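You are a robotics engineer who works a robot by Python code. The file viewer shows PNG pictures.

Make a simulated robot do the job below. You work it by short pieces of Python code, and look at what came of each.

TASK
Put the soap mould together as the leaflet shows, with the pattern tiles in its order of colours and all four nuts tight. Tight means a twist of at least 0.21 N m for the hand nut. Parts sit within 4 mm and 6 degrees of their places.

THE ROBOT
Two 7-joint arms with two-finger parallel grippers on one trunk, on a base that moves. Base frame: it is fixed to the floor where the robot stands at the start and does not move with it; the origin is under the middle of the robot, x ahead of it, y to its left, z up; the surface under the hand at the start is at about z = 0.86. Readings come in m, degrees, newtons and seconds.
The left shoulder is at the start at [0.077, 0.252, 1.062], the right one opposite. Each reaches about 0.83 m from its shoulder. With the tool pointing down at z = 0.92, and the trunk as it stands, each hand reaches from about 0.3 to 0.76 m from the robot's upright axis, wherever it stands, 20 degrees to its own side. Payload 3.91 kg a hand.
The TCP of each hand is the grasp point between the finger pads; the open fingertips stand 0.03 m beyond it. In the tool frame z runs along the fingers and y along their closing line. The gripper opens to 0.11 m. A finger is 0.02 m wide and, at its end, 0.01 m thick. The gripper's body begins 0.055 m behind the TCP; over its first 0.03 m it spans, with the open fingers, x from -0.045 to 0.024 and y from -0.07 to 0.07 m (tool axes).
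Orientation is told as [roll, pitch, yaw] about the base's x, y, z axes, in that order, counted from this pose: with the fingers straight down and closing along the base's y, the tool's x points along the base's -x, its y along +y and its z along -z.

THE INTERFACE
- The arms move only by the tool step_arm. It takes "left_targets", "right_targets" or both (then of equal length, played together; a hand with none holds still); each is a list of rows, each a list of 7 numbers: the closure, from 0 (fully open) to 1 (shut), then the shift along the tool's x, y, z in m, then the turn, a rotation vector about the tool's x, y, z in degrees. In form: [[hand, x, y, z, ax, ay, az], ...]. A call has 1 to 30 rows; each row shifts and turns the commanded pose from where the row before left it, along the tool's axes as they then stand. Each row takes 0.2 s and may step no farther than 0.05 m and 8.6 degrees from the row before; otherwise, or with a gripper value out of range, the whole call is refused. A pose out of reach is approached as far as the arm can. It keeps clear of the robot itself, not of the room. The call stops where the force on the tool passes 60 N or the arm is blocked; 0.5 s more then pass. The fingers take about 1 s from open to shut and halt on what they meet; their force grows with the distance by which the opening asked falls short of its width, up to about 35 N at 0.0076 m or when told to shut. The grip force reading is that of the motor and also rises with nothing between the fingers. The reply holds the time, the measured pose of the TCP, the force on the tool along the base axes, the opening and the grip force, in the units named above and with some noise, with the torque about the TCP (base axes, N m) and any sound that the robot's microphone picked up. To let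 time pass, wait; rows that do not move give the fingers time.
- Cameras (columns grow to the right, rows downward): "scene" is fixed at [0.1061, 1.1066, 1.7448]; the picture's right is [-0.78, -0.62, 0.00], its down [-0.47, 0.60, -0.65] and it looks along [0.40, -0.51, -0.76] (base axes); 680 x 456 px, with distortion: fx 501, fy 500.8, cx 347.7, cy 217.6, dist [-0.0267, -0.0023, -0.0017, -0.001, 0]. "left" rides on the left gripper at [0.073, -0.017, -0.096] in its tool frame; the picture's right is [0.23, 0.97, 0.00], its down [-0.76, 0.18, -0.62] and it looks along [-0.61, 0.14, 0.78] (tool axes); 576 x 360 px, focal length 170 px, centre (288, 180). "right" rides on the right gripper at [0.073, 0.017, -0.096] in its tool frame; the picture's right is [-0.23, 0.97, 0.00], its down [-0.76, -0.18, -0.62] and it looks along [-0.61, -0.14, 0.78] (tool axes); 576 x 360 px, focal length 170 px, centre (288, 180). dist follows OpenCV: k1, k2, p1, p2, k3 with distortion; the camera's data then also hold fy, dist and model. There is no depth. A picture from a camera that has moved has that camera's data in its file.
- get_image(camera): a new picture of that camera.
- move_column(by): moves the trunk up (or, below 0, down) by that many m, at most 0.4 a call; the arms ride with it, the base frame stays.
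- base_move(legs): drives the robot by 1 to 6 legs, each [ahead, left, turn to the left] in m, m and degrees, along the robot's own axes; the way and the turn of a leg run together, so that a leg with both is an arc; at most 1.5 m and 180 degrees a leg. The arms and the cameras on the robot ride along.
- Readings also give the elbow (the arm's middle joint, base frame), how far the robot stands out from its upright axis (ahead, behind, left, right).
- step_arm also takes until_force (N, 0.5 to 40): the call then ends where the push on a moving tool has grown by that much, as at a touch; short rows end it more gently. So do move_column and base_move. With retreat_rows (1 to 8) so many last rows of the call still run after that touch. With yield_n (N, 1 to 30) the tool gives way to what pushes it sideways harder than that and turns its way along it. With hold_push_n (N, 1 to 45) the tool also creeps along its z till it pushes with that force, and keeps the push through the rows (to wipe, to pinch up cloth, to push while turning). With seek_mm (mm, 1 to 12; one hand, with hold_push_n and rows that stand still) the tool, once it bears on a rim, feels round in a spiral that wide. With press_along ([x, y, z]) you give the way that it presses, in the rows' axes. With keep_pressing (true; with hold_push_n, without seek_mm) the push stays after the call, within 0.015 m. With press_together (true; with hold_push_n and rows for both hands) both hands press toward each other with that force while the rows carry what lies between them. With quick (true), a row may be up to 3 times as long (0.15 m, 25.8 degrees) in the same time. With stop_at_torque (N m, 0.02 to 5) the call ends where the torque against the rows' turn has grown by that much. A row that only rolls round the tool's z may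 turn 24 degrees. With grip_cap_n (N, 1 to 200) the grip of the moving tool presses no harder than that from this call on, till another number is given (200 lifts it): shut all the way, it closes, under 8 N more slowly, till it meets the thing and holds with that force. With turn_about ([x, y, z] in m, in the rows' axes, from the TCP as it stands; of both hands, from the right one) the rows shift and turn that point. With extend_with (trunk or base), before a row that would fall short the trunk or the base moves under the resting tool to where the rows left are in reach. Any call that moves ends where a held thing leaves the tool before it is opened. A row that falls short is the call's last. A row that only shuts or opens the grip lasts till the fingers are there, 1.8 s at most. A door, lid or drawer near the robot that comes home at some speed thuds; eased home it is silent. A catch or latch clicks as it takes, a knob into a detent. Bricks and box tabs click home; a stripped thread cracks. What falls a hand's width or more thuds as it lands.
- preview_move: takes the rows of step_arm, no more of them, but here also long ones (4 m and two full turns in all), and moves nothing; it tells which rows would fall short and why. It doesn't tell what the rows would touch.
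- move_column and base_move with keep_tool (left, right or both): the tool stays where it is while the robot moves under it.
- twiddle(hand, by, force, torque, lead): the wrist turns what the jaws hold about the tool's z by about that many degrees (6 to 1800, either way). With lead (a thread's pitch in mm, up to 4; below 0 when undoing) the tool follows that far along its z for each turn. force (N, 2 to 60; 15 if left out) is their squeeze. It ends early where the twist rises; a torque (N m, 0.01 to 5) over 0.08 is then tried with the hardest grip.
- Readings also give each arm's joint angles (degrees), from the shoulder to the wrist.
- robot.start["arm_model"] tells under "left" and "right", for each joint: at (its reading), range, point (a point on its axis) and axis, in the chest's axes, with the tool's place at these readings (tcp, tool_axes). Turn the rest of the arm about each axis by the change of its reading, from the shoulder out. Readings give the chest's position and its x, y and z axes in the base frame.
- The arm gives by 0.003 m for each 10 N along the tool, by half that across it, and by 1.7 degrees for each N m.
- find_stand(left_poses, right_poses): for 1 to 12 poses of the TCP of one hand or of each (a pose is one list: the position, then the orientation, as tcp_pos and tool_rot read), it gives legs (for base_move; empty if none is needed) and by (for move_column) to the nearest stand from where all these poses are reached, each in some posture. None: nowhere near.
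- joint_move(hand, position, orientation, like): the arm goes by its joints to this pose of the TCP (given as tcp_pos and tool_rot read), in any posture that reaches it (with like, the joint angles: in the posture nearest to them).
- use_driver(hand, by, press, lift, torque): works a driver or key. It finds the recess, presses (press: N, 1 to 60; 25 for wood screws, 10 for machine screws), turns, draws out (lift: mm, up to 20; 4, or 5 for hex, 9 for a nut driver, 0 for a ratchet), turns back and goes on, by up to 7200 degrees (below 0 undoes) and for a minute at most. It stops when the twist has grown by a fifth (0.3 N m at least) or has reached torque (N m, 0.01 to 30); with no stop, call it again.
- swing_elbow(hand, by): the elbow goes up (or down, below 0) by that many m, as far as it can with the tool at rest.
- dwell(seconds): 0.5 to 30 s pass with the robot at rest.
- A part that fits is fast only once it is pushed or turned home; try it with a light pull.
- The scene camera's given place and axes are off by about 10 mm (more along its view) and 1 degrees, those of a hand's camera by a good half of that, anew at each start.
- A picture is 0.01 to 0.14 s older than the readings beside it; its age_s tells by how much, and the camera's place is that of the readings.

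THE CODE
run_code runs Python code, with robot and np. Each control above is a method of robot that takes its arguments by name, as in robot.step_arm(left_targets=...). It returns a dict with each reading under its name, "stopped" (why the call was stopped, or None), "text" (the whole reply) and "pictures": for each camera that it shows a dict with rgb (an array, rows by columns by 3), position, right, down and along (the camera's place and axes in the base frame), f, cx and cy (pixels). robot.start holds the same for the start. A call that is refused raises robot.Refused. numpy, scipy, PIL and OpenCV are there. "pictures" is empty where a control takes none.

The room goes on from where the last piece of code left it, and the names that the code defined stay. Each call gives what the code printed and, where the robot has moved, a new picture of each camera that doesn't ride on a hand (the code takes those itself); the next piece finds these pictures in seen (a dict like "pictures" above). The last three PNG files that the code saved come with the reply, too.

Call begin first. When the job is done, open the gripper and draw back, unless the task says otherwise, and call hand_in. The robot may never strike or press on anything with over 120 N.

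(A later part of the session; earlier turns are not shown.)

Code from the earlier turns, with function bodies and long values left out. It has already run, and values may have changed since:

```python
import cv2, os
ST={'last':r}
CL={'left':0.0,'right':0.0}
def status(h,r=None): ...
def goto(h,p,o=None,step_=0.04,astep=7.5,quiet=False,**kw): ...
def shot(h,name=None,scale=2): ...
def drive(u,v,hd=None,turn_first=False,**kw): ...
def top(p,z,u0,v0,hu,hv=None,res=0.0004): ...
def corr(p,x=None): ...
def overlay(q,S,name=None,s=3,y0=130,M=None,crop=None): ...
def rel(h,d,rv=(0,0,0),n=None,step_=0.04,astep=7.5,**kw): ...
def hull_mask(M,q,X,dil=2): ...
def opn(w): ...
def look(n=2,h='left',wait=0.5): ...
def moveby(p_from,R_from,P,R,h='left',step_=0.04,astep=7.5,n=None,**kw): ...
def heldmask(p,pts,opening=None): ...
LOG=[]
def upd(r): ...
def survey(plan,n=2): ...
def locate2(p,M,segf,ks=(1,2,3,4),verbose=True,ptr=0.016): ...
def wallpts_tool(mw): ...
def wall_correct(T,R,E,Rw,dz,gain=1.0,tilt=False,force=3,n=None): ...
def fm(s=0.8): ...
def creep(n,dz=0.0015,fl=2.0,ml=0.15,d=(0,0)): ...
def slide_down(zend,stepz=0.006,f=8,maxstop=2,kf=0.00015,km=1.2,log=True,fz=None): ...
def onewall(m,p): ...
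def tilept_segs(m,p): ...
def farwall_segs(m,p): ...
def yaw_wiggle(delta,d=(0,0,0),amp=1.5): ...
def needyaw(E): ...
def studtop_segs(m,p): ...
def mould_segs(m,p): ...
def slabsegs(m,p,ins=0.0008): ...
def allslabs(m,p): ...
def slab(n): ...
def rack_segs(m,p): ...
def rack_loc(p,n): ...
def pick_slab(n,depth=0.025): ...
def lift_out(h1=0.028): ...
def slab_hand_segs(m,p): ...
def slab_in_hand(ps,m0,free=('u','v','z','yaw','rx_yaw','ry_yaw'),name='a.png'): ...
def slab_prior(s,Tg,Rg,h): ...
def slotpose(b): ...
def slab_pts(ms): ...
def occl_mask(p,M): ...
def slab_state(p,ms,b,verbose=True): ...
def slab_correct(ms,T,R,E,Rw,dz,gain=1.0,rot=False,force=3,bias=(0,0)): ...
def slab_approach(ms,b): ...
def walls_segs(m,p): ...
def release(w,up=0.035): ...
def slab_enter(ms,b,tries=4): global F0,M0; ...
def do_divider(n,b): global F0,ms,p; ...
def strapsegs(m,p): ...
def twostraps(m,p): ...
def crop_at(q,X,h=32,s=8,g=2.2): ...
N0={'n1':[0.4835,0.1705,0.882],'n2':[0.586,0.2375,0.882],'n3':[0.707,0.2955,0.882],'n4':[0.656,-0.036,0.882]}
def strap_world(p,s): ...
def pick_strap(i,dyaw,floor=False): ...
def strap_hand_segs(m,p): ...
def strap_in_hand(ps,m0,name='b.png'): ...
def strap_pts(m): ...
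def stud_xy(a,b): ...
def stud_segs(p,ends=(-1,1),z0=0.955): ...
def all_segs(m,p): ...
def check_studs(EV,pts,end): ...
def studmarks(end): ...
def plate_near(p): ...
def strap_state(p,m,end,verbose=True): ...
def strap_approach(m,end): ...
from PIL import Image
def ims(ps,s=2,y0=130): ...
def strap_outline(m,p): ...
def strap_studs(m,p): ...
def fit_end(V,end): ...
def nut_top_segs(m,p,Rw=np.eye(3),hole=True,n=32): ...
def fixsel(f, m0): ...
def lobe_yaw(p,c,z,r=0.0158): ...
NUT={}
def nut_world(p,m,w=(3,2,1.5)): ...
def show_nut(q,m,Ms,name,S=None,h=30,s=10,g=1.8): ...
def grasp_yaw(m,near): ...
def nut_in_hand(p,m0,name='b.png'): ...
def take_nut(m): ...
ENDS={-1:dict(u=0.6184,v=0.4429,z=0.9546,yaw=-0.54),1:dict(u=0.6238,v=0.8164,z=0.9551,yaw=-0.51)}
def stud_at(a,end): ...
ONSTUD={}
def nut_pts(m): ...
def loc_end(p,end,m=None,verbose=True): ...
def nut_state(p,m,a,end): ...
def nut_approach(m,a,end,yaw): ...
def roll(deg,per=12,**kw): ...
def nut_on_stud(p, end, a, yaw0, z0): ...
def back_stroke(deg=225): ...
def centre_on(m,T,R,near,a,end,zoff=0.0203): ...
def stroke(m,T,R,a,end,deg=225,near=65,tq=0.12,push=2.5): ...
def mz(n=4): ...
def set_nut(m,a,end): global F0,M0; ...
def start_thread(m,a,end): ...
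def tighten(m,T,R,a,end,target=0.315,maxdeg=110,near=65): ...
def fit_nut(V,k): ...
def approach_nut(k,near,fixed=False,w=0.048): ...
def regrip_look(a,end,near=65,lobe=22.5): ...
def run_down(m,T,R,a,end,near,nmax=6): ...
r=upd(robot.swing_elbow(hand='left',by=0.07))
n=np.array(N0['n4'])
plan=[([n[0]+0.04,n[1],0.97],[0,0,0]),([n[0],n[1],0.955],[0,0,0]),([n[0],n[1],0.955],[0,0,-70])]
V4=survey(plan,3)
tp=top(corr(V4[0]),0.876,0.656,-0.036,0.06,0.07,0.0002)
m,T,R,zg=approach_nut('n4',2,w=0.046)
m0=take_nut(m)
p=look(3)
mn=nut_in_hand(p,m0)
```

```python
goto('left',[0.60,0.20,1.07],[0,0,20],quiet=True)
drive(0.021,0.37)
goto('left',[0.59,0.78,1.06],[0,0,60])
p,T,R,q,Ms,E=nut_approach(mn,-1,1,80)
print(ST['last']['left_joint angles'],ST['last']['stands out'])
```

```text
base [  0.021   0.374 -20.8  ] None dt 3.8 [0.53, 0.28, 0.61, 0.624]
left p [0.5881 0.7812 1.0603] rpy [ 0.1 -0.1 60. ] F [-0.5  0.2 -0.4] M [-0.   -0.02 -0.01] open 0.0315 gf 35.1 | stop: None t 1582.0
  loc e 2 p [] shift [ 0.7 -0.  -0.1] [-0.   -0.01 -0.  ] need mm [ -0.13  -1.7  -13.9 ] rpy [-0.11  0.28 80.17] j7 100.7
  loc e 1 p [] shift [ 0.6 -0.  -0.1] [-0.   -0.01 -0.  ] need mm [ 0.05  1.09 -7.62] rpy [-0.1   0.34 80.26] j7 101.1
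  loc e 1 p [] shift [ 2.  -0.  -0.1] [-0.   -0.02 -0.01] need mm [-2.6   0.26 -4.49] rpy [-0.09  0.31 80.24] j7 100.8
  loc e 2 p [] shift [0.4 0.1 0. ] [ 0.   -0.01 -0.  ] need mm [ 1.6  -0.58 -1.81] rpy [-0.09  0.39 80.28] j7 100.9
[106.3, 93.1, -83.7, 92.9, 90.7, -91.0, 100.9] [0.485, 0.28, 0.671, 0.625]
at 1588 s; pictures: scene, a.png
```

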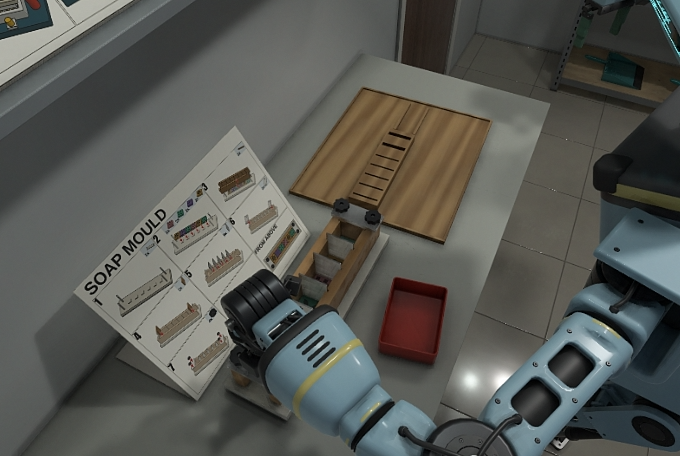

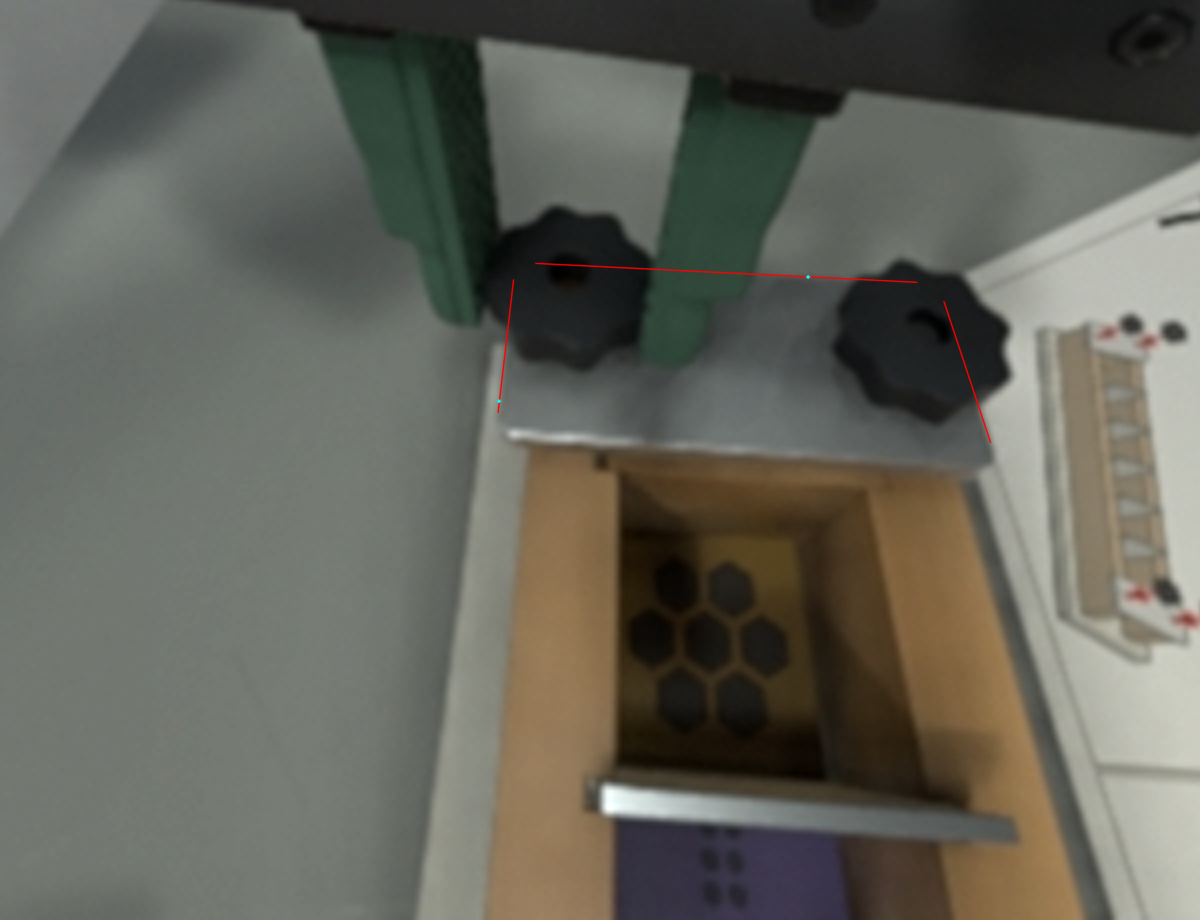

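```python
def wall_clear(q,end):
    out=[];ve=ENDS[end]['v']
    for s in walls_segs(None,q):
        A,B=s[0].copy(),s[1].copy();lim=ve-end*0.036
        a,b=end*(A[1]-lim),end*(B[1]-lim)
        if a>0 and b>0: continue
        if a>0: A=A+(B-A)*a/(a-b)
        elif b>0: B=B+(A-B)*b/(b-a)
        out.append((A,B,s[2],s[3]))
    return out
def loc_end(p,end,m=None,verbose=True):
    M=occl_mask(p,heldmask(p,None if m is None else nut_pts(m)));q0=corr(p)
    for (a,e),zt in ONSTUD.items():
        c=stud_at(a,e);X=np.array([[c[0]+0.018*np.cos(t),c[1]+0.018*np.sin(t),z] for t in np.arange(16)*np.pi/8 for z in(0.959,zt)])
        if e==end: hull_mask(M,q0,X,1)
    return locate2(p,M,lambda _,q:strap_outline(ENDS[end],q)+wall_clear(q,end),ks=(),verbose=verbose)
for i in range(3):
    p=look();T,R,q,Ms,E=nut_state(p,mn,-1,1)
    if np.linalg.norm(E[:2])<0.0007 or i==2: break
    rel('left',[E[0]*0.8,E[1]*0.8,0],n=1,until_force=3)
overlay(q,strap_outline(ENDS[1],q)+wall_clear(q,1),'a.png',s=4,M=Ms,crop=(150,130,450,360));None
```

```text
loc e 48 p [] shift [ 0.2  0.4 -0.8] [ 0.01 -0.    0.01] need mm [ 1.74 -0.86 -1.07] rpy [-0.09  0.38 80.28] j7 100.9
  loc e 48 p [] shift [ 0.3  0.  -1.1] [-0. -0. -0.] need mm [-0.47 -0.14 -0.85] rpy [-0.13  0.34 80.29] j7 100.9
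at 1590 s; pictures: scene, a.png
```

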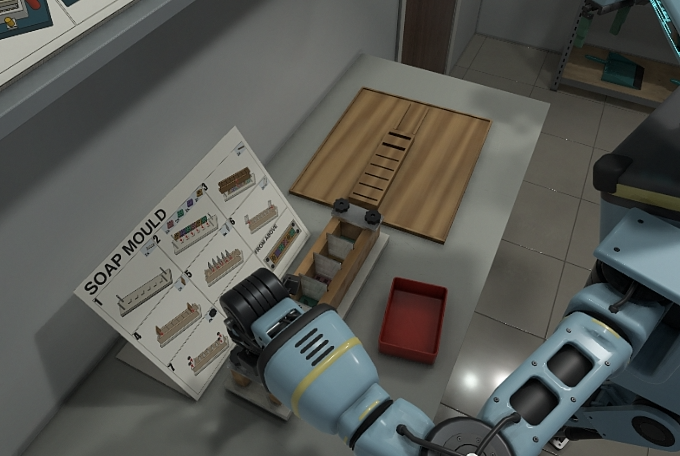

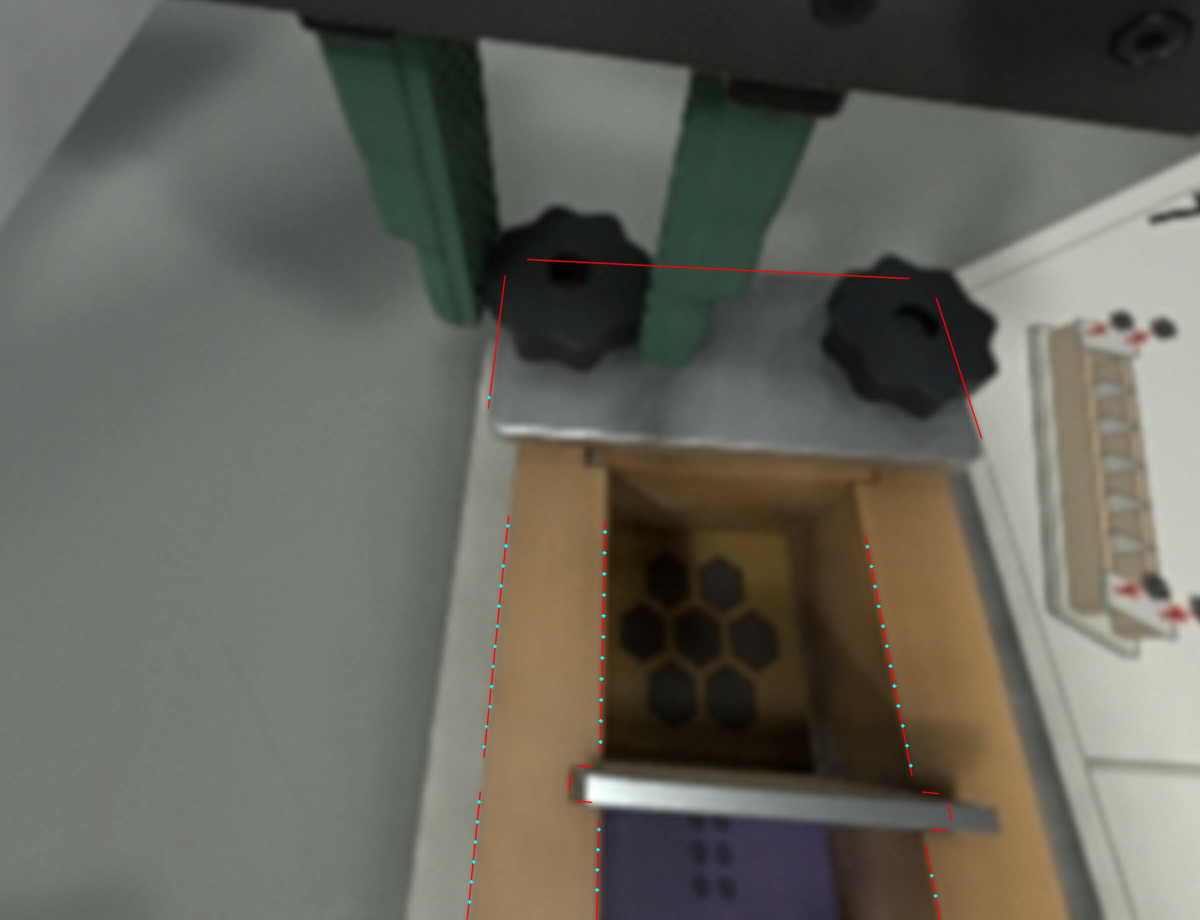

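```python
T,R,q,Ms,E=set_nut(mn,-1,1)
assert E[2]>0.0065
r=start_thread(mn,-1,1)
if not r['stopped']: m,T,R=regrip_look(-1,1,near=80,lobe=mn['yaw'])
print(ST['last']['left_joint angles'])
```

```text
dF [ 1.   0.4 -0.1] z 0.9979 False
dF [ 1.   5.  -0.3] z 0.9960 True
  loc e 47 p [] shift [ 0.1 -0.  -0.6] [0. 0. 0.] need mm [-0.26 -0.39  8.23] rpy [ 0.07  0.19 80.4 ] j7 101.0
left p [0.5885 0.8163 0.996 ] rpy [ 0.1  0.1 80.4] F [-0.8  1.8  4.2] M [0.06 0.05 0.01] open 0.0315 gf 35.2 | stop: None t 1598.1
left p [0.5885 0.8174 0.9949] rpy [-0.  -0.1  5.3] F [-1.5  3.4  2.7] M [0.02 0.03 0.06] open 0.0315 gf 34.8 | stop: None t 1600.1
left p [0.5888 0.8182 0.9951] rpy [ -0.1   0.1 -69.3] F [-1.4  4.9  2.5] M [-0.    0.03  0.04] open 0.0315 gf 35.3 | stop: None t 1601.9
left p [0.5896 0.8182 0.9946] rpy [  -0.1    0.1 -144.5] F [0.9 4.8 1.7] M [0.01 0.04 0.06] open 0.0315 gf 34.7 | stop: None t 1603.8
{'u': 0.5882, 'v': 0.8175, 'z': 0.9748} T-nut mm [ 0.02 -0.5  18.02] [-0.04  0.05 80.68] 80.8 23
[81.9, 93.0, -62.5, 92.5, 91.5, -87.8, 101.4]
at 1608 s; pictures: scene, a.png
```

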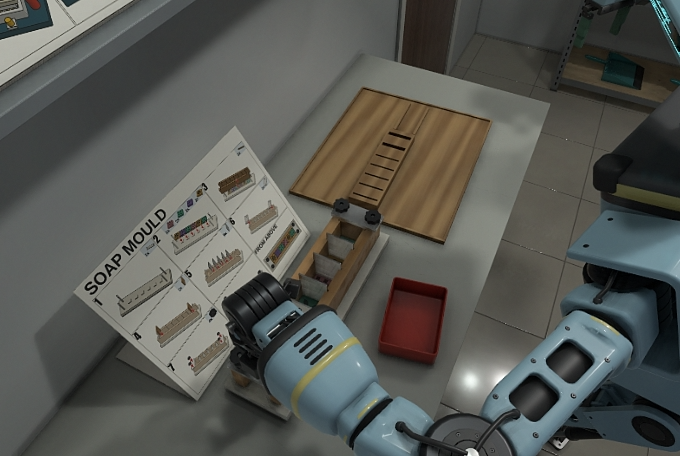

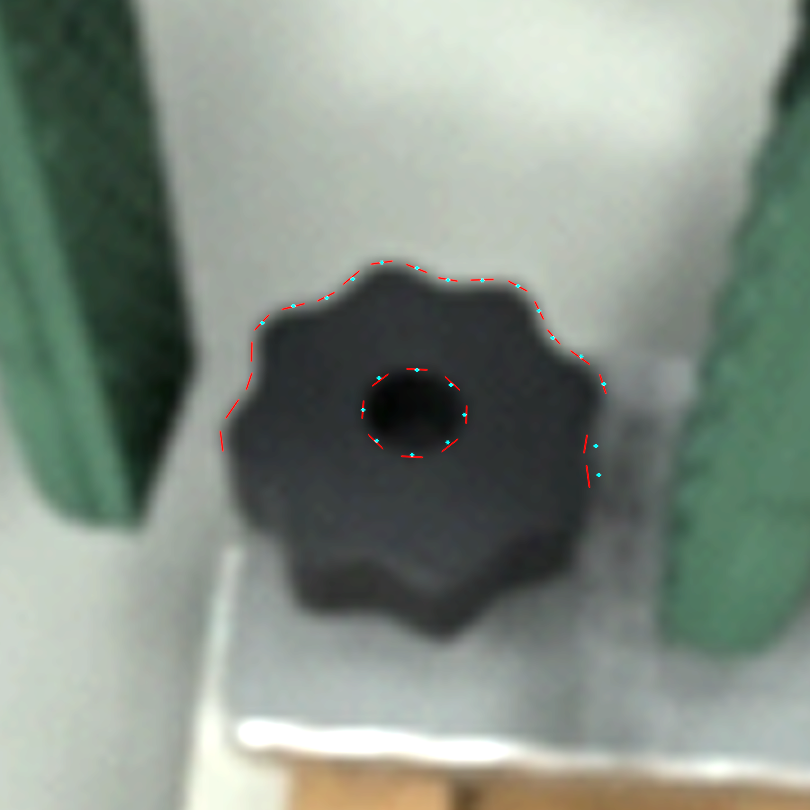

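```python
ENDS[1]['v']+=0.0006
m,T,R,r=run_down(m,T,R,-1,1,near=80)
```

```text
grip 0.0317 F [ 0.4 -0.3  0.9] M [-0.02  0.01 -0.04] z 0.9964
left p [0.5888 0.8173 0.9942] rpy [   0.     0.2 -144.3] F [1.3 3.1 2.4] M [0.01 0.06 0.05] open 0.0314 gf 35.0 | stop: None t 1614.2
{'u': 0.5882, 'v': 0.8175, 'z': 0.974} T-nut mm [ 0.18  0.   19.91] [ 0.    0.11 80.71] 81.3 21
  grip 0.0314 F [ 2.5 -2.8  0. ] M [0.01 0.01 0.01] z 0.9950
left p [0.5896 0.8176 0.9938] rpy [   0.1    0.4 -144.2] F [3.5 3.9 2.5] M [ 0.07 -0.12  0.05] open 0.0314 gf 35.3 | stop: None t 1624.5
{'u': 0.5883, 'v': 0.8176, 'z': 0.9736} T-nut mm [-0.51  0.67 19.44] [-0.03 -0.06 80.7 ] 80.6 23
  grip 0.0316 F [-1.   0.3 -0.2] M [ 0.03  0.03 -0.03] z 0.9933
left p [0.5893 0.8169 0.9938] rpy [   0.     0.3 -144.4] F [2.  2.  2.6] M [-0.02 -0.01  0.01] open 0.0316 gf 34.9 | stop: None t 1634.6
{'u': 0.5881, 'v': 0.8169, 'z': 0.9725} T-nut mm [-0.05 -0.31 19.98] [-0.14  0.15 81.01] 80.2 21
  grip 0.0316 F [-3.  -0.6 -0.7] M [-0.02 -0.04  0.03] z 0.9933
left p [0.589  0.8187 0.9926] rpy [   0.     0.  -105.8] F [-0.7  0.2  0.9] M [ 0.05  0.04 -0.11] open 0.0314 gf 34.2 | stop: stopped in row 17 (left hand): the torque grew by the amount asked; the commanded pose is now the measured one t 1644.3
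{'u': 0.5882, 'v': 0.8173, 'z': 0.9723} T-nut mm [ 0.23  1.56 19.94] [ 0.28 -0.12 74.38] 73.5 22
{(-1, -1): np.float64(1078.8000000000002), (1, -1): np.float64(1078.7), (1, 1): np.float64(1077.1999999999998), (-1, 1): np.float64(1086.7)} [42.2, 96.0, -27.4, 92.1, 95.4, -83.6, 94.6]
at 1647 s; pictures: scene, a.png
```

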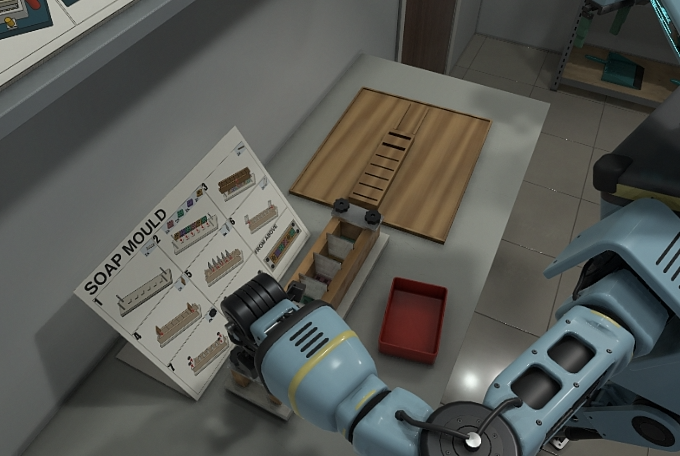

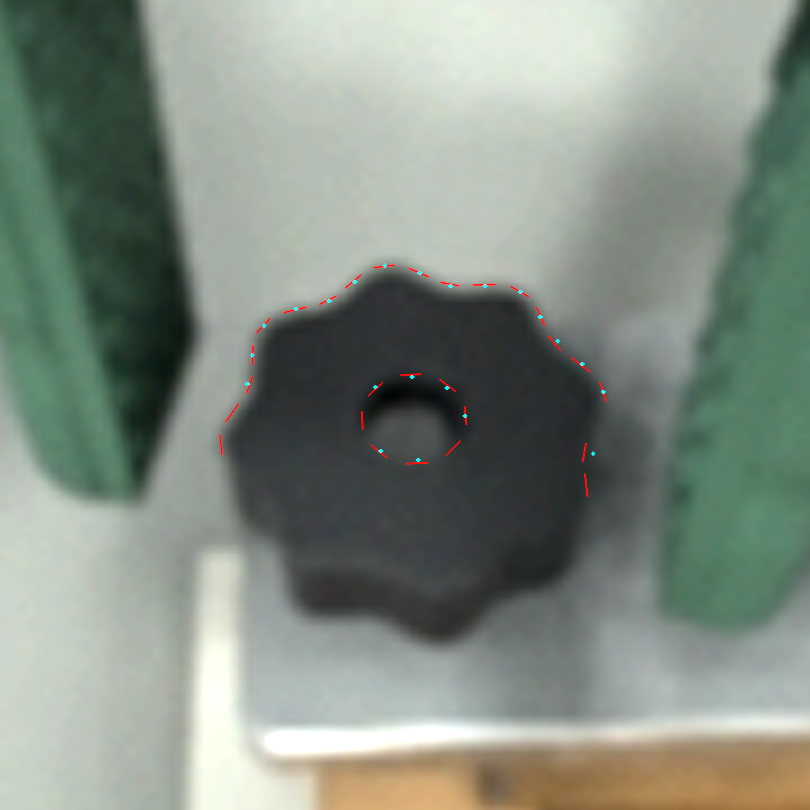

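```python
L=tighten(m,T,R,-1,1,near=78)
print(ST['last']['left_elbow'],ST['last']['left_joint angles'])
```

```text
zero -0.003 grip 0.0318 F [-0.2 -0.4  0. ]
n 17 mad px 0.11 u=-0.0005(0.4) v=0.0002(0.1) z=-0.0199(0.5) yaw=22.20(0.82) | dv rms [0. 0. 0.]
Mz [0.14, 0.21, 0.19, 0.22, 0.2, 0.26, 0.26, 0.24, 0.28, 0.31, 0.32, 0.28, 0.31, 0.38] deg 56 None
left p [0.5894 0.8171 0.9917] rpy [ 0.3  0.  19.2] F [-2.   1.2 -1. ] M [-0.03 -0.01  0.38] open 0.0318 gf 35.2 | stop: None t 1660.5
n 23 mad px 0.17 u=-0.0001(0.3) v=0.0002(0.1) z=-0.0192(0.4) yaw=23.53(0.77) | dv rms [0. 0. 0.]
slip deg 1.3
[0.0953, 0.9385, 1.2157] [42.4, 96.2, -27.8, 92.6, 95.3, -83.2, 39.4]
at 1661 s; pictures: scene, b.png
```

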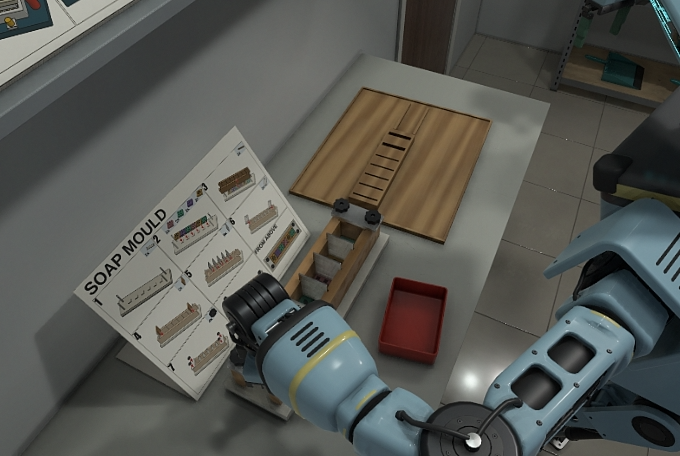

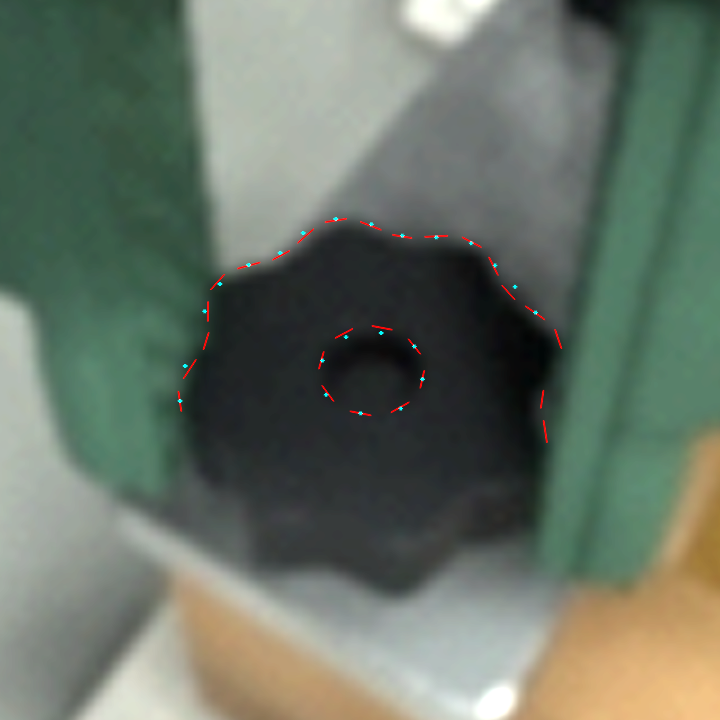

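```python
release(0.047);ONSTUD[(-1,1)]=0.972
def recheck(a,end,nyaw,near=20):
    c=stud_at(a,end);CL['left']=opn(0.046);gy=grasp_yaw(dict(yaw=nyaw),near)
    goto('left',[c[0],c[1],1.05],[0,0,gy],quiet=True)
    goto('left',[c[0],c[1],1.012],[0,0,gy],step_=0.01,quiet=True)
    p=look();m,T,R,q,Ms=nut_on_stud(p,end,a,nyaw,0.972)
    print({k:round(float(m[k]),4) for k in('u','v','z','yaw')},'T-nut mm',np.round((T-[m['u'],m['v'],m['z']])*1e3,2),len(Ms))
    assert len(Ms)>12 and np.linalg.norm((T-[m['u'],m['v'],0])[:2])<0.004
    r=moveby(T,R,[m['u'],m['v'],m['z']+0.023],R,step_=0.004,until_force=4)
    if r['stopped']: status('left');raise Exception('touch')
    p=look();m,T,R,q,Ms=nut_on_stud(p,end,a,m['yaw'],0.972)
    L=tighten(m,T,R,a,end,target=0.30,maxdeg=60,near=near)
    release(0.047);return L
L=recheck(1,1,48.3)
```

```text
{'u': 0.6599, 'v': 0.817, 'z': 0.9723, 'yaw': 49.4694} T-nut mm [-1.99  2.19 39.1 ] 26
zero -0.017 grip 0.0311 F [ 0.4 -1.3  0.1]
n 23 mad px 0.11 u=-0.0001(0.3) v=0.0001(0.1) z=-0.0197(0.4) yaw=23.78(0.71) | dv rms [0. 0. 0.]
Mz [0.29, 0.31, 0.32, 0.36] deg 16 None
left p [0.6618 0.816  0.9915] rpy [ 0.  -0.1 10.6] F [1.9 0.3 0. ] M [-0.04  0.02  0.36] open 0.0313 gf 34.8 | stop: None t 1675.5
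n 22 mad px 0.21 u=0.0006(0.3) v=0.0002(0.1) z=-0.0196(0.5) yaw=29.49(0.77) | dv rms [0. 0. 0.]
slip deg 5.7
at 1679 s; pictures: scene, b.png
```

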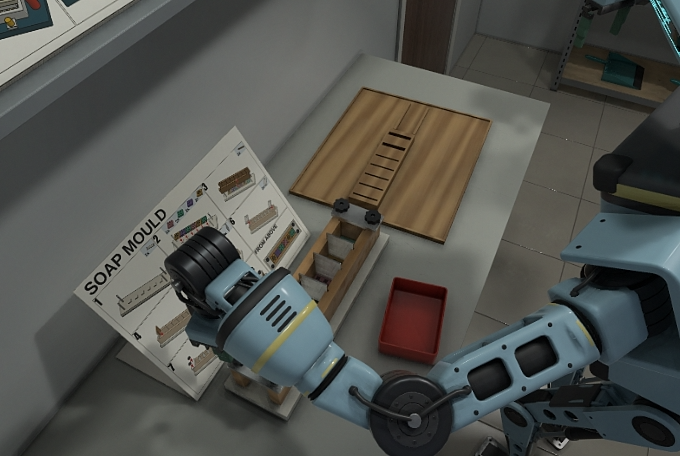

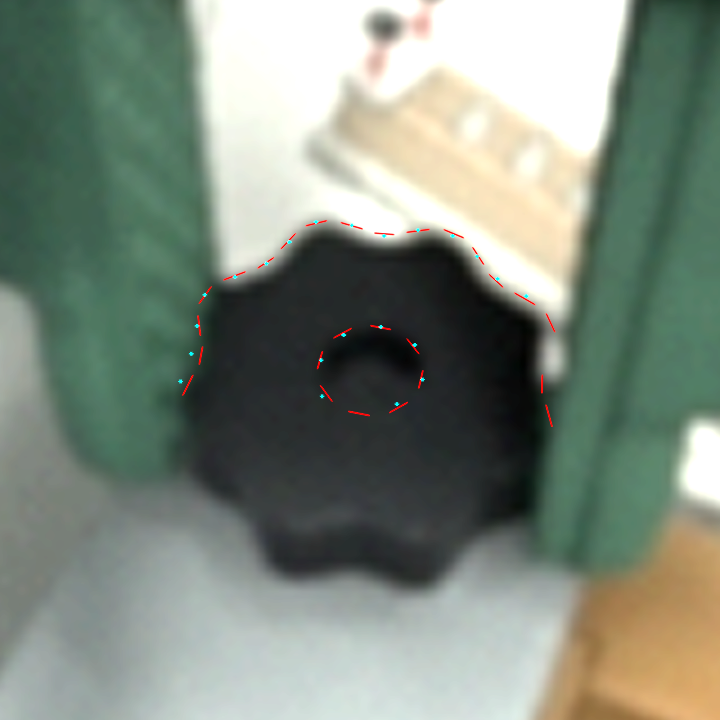

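```python
CL['left']=opn(0.1)
FV=[]
for v in (0.76,0.69,0.63):
    goto('left',[0.675,v,1.05],[0,0,0],quiet=True);FV.append(look(2))
goto('left',[0.62,0.63,1.06],[0,0,0],quiet=True)
drive(0.021,0.2)
for v in (0.57,0.50):
    goto('left',[0.675,v,1.05],[0,0,0],quiet=True);FV.append(look(2))
I=[cv2.resize(np.clip(p['rgb'][::-1,::-1][150:,100:476]*1.7,0,255).astype(np.uint8),None,fx=2.2,fy=2.2,interpolation=cv2.INTER_CUBIC) for p in FV]
I.append(I[0]*0)
Image.fromarray(np.vstack([np.hstack(I[i:i+2]) for i in (0,2,4)])).save('a.png')
```

```text
base [  0.019   0.195 -20.9  ] None dt 2.4 [0.516, 0.28, 0.624, 0.625]
at 1690 s; pictures: scene, a.png
```

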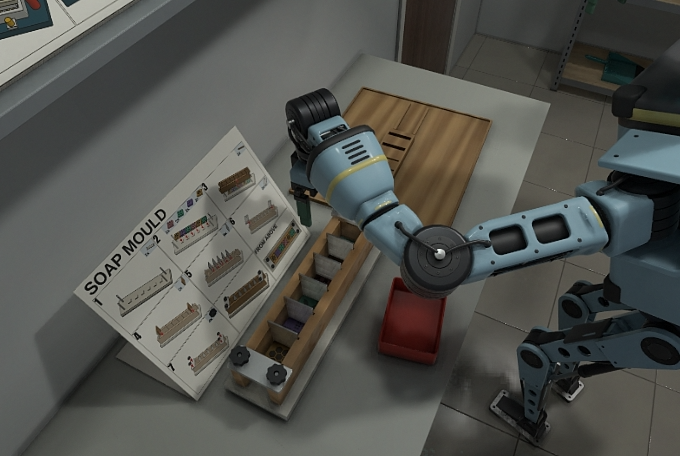

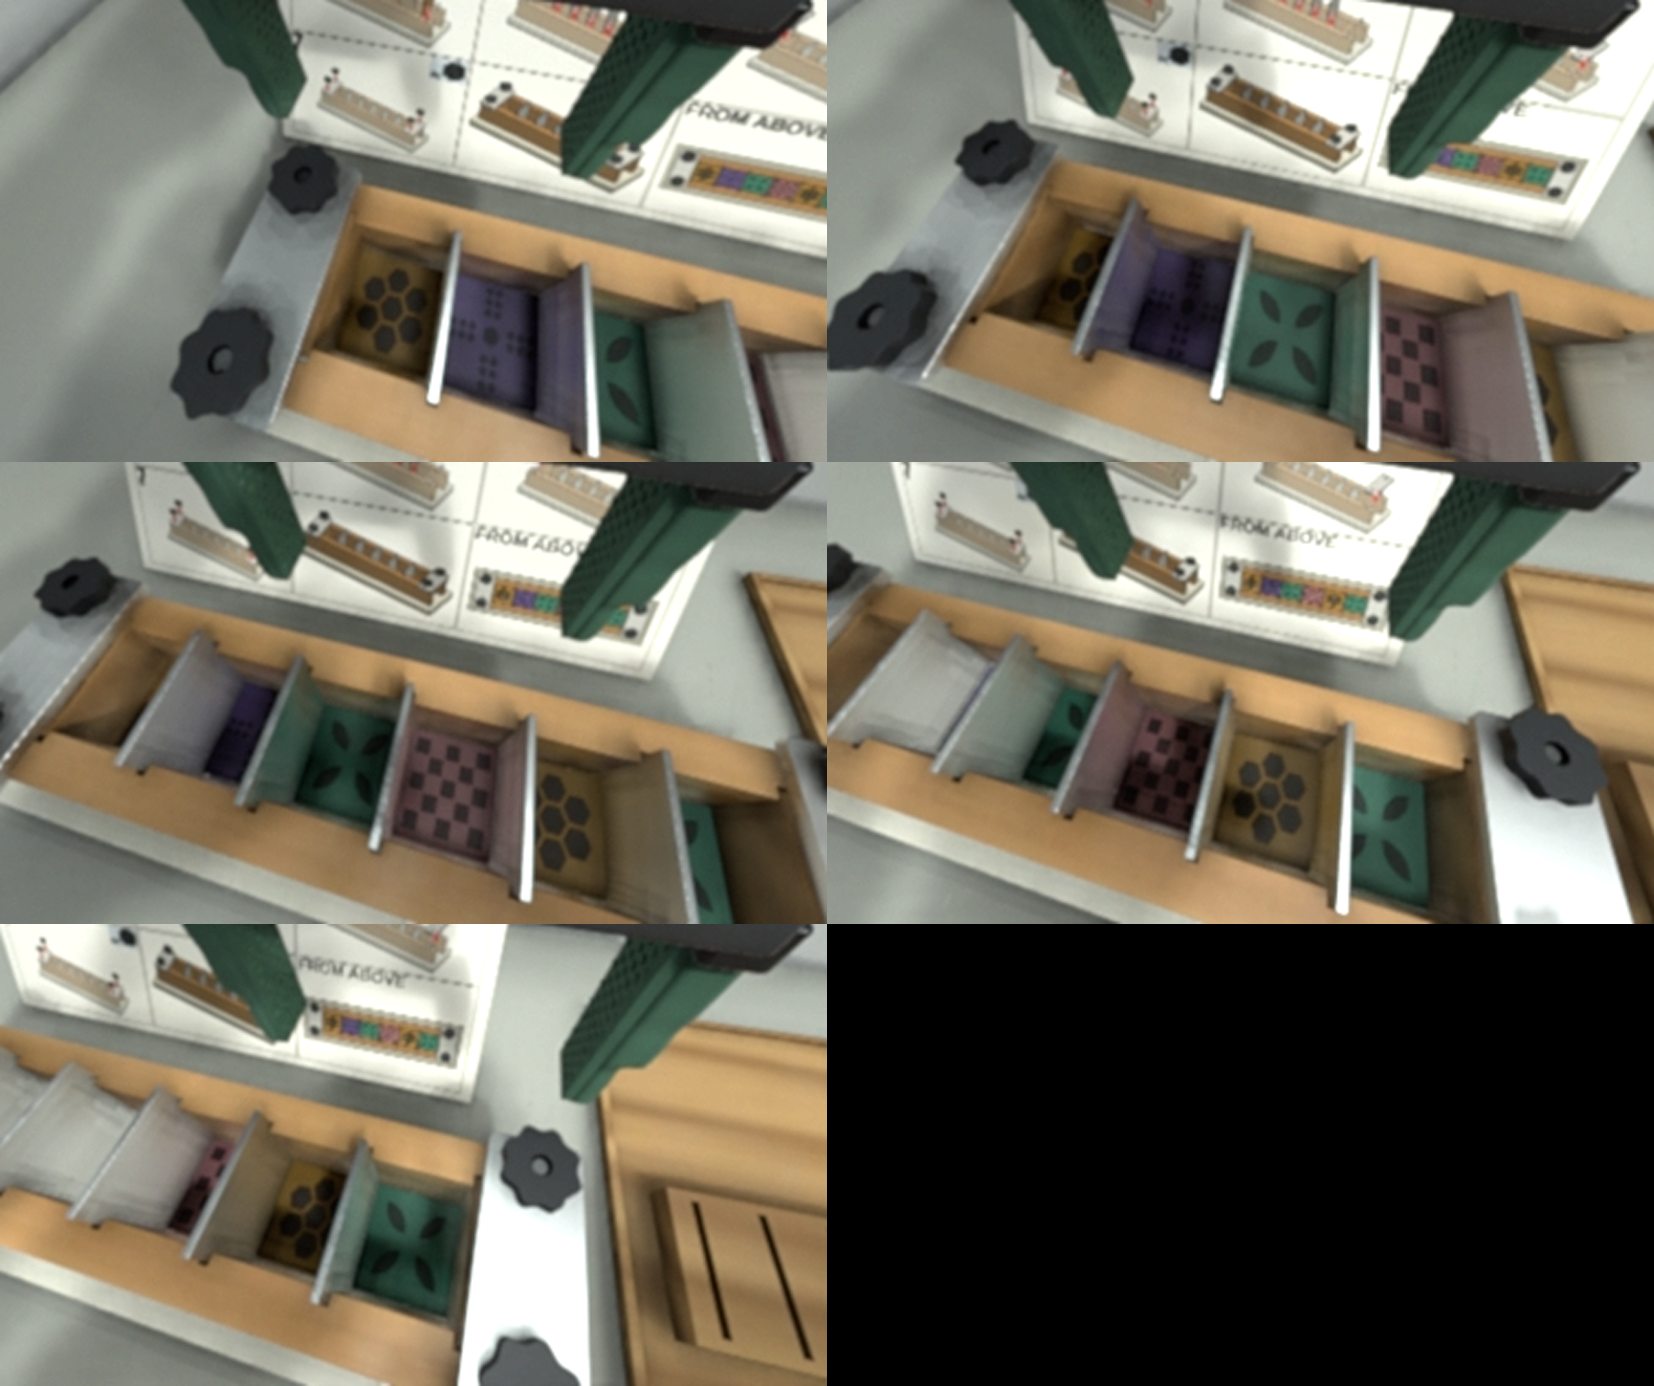

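```python
L=recheck(-1,-1,35.1,near=10)
L=recheck(1,-1,24.4,near=10)
```

```text
{'u': 0.5826, 'v': 0.4437, 'z': 0.9722, 'yaw': 35.774} T-nut mm [ 0.96 -0.55 39.97] 26
zero -0.007 grip 0.0315 F [ 0.1  1.1 -0.1]
n 23 mad px 0.14 u=-0.0002(0.3) v=0.0003(0.1) z=-0.0192(0.4) yaw=22.52(0.74) | dv rms [0. 0. 0.]
Mz [0.17, 0.28, 0.36, 0.42] deg 16 None
left p [0.5822 0.4436 0.9929] rpy [-0.2  0.2 -2.7] F [-2.6  2.2 -0.8] M [0.1  0.05 0.42] open 0.0307 gf 34.9 | stop: None t 1701.1
n 21 mad px 0.11 u=0.0006(0.3) v=0.0003(0.1) z=-0.0189(0.4) yaw=29.62(0.77) | dv rms [0. 0. 0.]
slip deg 7.1
{'u': 0.6541, 'v': 0.4427, 'z': 0.9728, 'yaw': 24.7316} T-nut mm [-0.4   0.93 41.12] 24
zero -0.010 grip 0.0318 F [-0.1 -0.3 -0.1]
n 21 mad px 0.10 u=0.0001(0.3) v=0.0002(0.1) z=-0.0194(0.4) yaw=22.22(0.71) | dv rms [0. 0. 0.]
Mz [0.1, 0.34, 0.4, 0.39] deg 16 None
left p [0.6543 0.4424 0.9924] rpy [ -0.1  -0.2 -13.2] F [-0.3  0.4  3. ] M [ 0.07 -0.02  0.39] open 0.031 gf 32.9 | stop: None t 1716.5
n 19 mad px 0.17 u=0.0002(0.4) v=0.0002(0.1) z=-0.0195(0.5) yaw=28.57(0.80) | dv rms [0. 0. 0.]
slip deg 6.3
at 1720 s; pictures: scene, b.png
```

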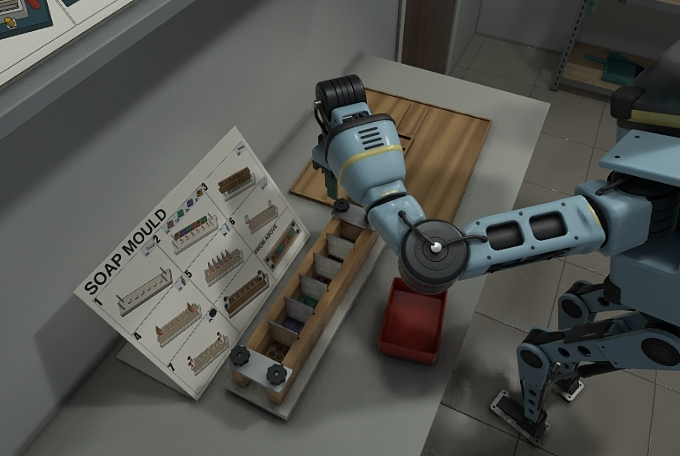

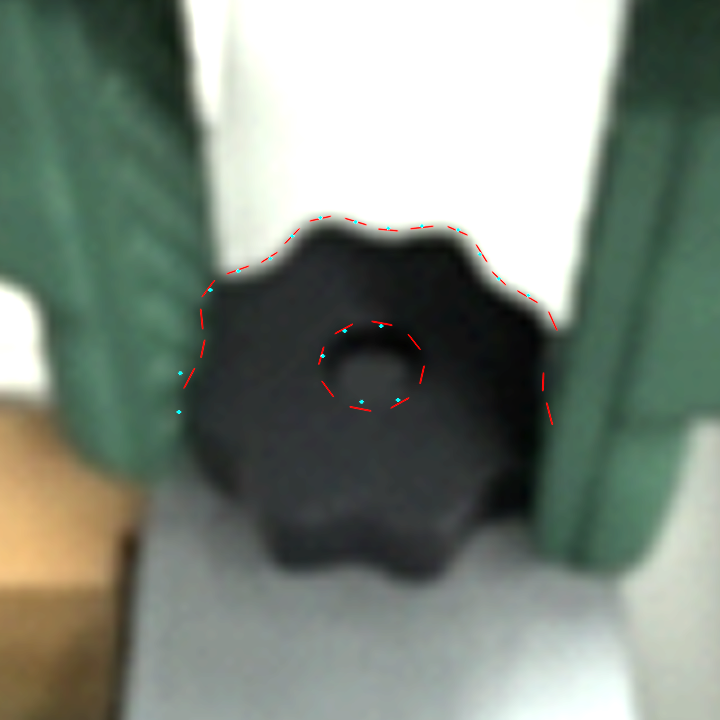

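```python
CL['left']=0.0
goto('left',[0.60,0.44,1.12],[0,0,0],quiet=True)
goto('left',[0.42,0.33,1.15],[0,0,-10])
upd(robot.dwell(seconds=2))
import re
print([l for t in LOG for l in t.split('\n') if re.search('sound|heard|crack|thud|click|microphone',l,re.I)])
s=shot('scene');a0=robot.start['pictures']['scene']['rgb']
Image.fromarray(np.hstack([a0,s['rgb']])).save('a.png')
Image.fromarray(cv2.resize(np.clip(s['rgb'][180:440,190:460]*1.5,0,255).astype(np.uint8),None,fx=4,fy=4,interpolation=cv2.INTER_CUBIC)).save('b.png')
print(ST['last']['text'])
```

```text
left p [0.4196 0.3306 1.1497] rpy [ 0.4 -0.2 -9.9] F [-0.8  0.1 -0.3] M [ 0.02 -0.    0.03] open 0.1096 gf 0.0 | stop: None t 1722.7
[]
clock: 1724.7
left_tcp_pos: [0.3392, 0.4124, 1.1506]
left_tool_rot: [0.2, -0.1, 2.5]
left_contact_force: [-0.1, -0.2, 0.0]
left_mean force: [0.14, 0.02, 0.19]
left_moment: [0.01, -0.01, -0.01]
left_opening: 0.1096
left_grasp_force: 0.1
left_joint angles: [119.6, 62.7, -67.5, 132.3, 114.2, -109.2, 85.4]
left_elbow: [0.2779, 0.694, 1.2289]
right_tcp_pos: [0.3472, -0.2839, 1.1474]
right_tool_rot: [0.0, -0.1, -23.5]
right_contact_force: [-0.7, -0.6, 0.9]
right_mean force: [0.17, 0.21, -0.06]
right_moment: [0.01, -0.04, 0.0]
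right_opening: 0.1101
right_grasp_force: 0.1
right_joint angles: [128.0, 71.1, -85.4, 103.0, 100.4, -108.9, 48.9]
right_elbow: [0.0698, -0.3804, 1.2344]
trunk travel left (down, up): [-0.447, 0.067]
robot x, y, heading: [-0.0229, 0.1948, -8.5]
stands out: [0.485, 0.28, 0.604, 0.624]
chest position: [0.0084, 0.1923, 1.1976]
chest axes: [[0.9245, -0.1365, -0.356], [0.1461, 0.9893, 0.0], [0.3521, -0.052, 0.9345]]
stops so far: 1
at 1725 s; pictures: scene, a.png, b.png
```

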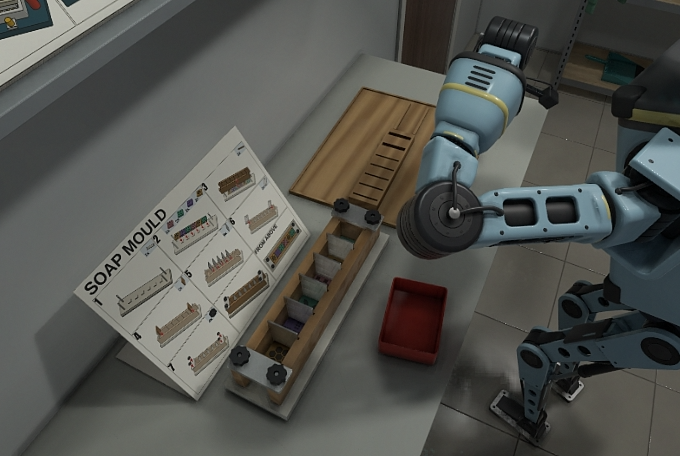

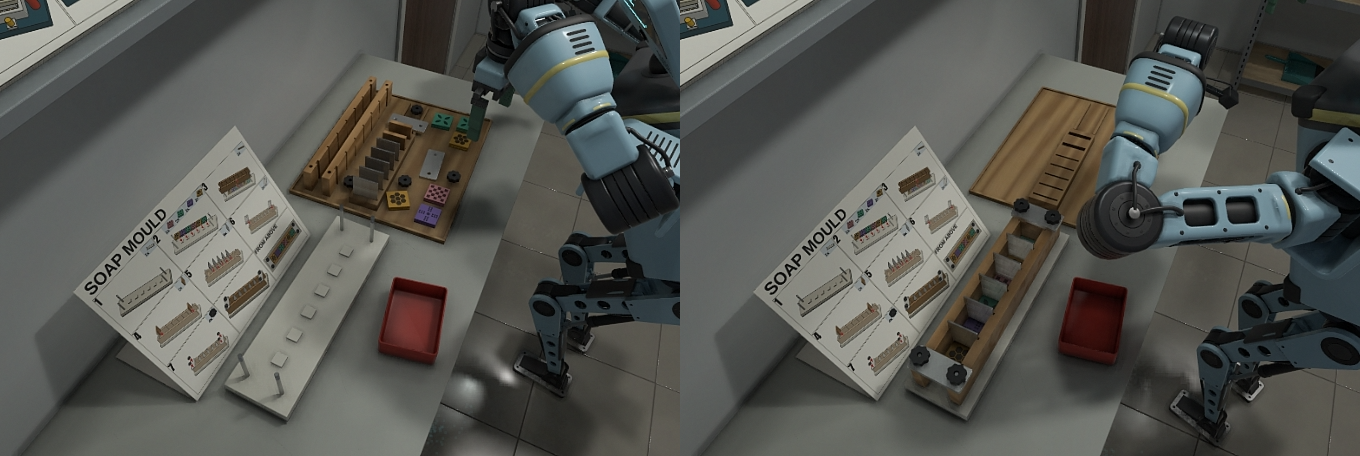

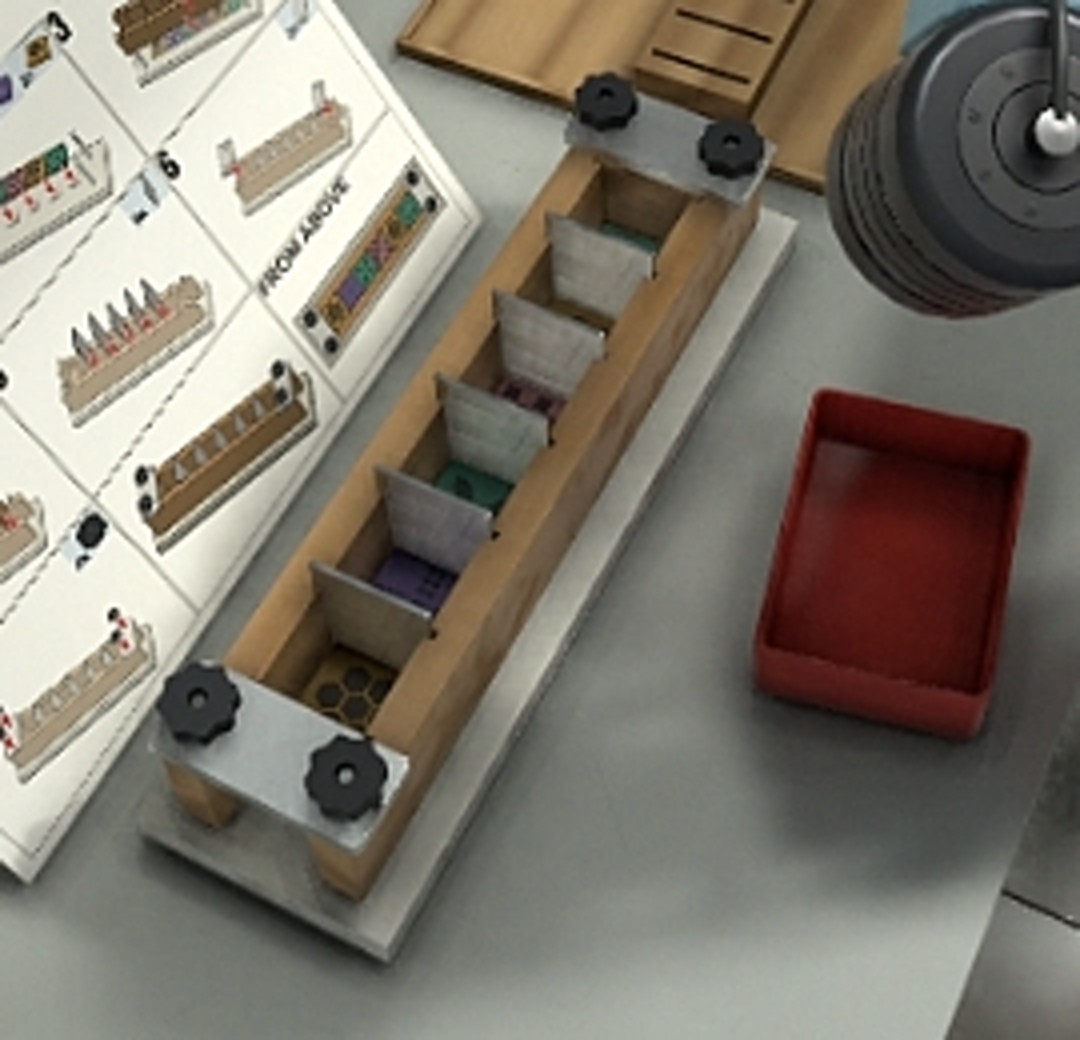

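Request:
hand_in()

```text
Handed in.
```

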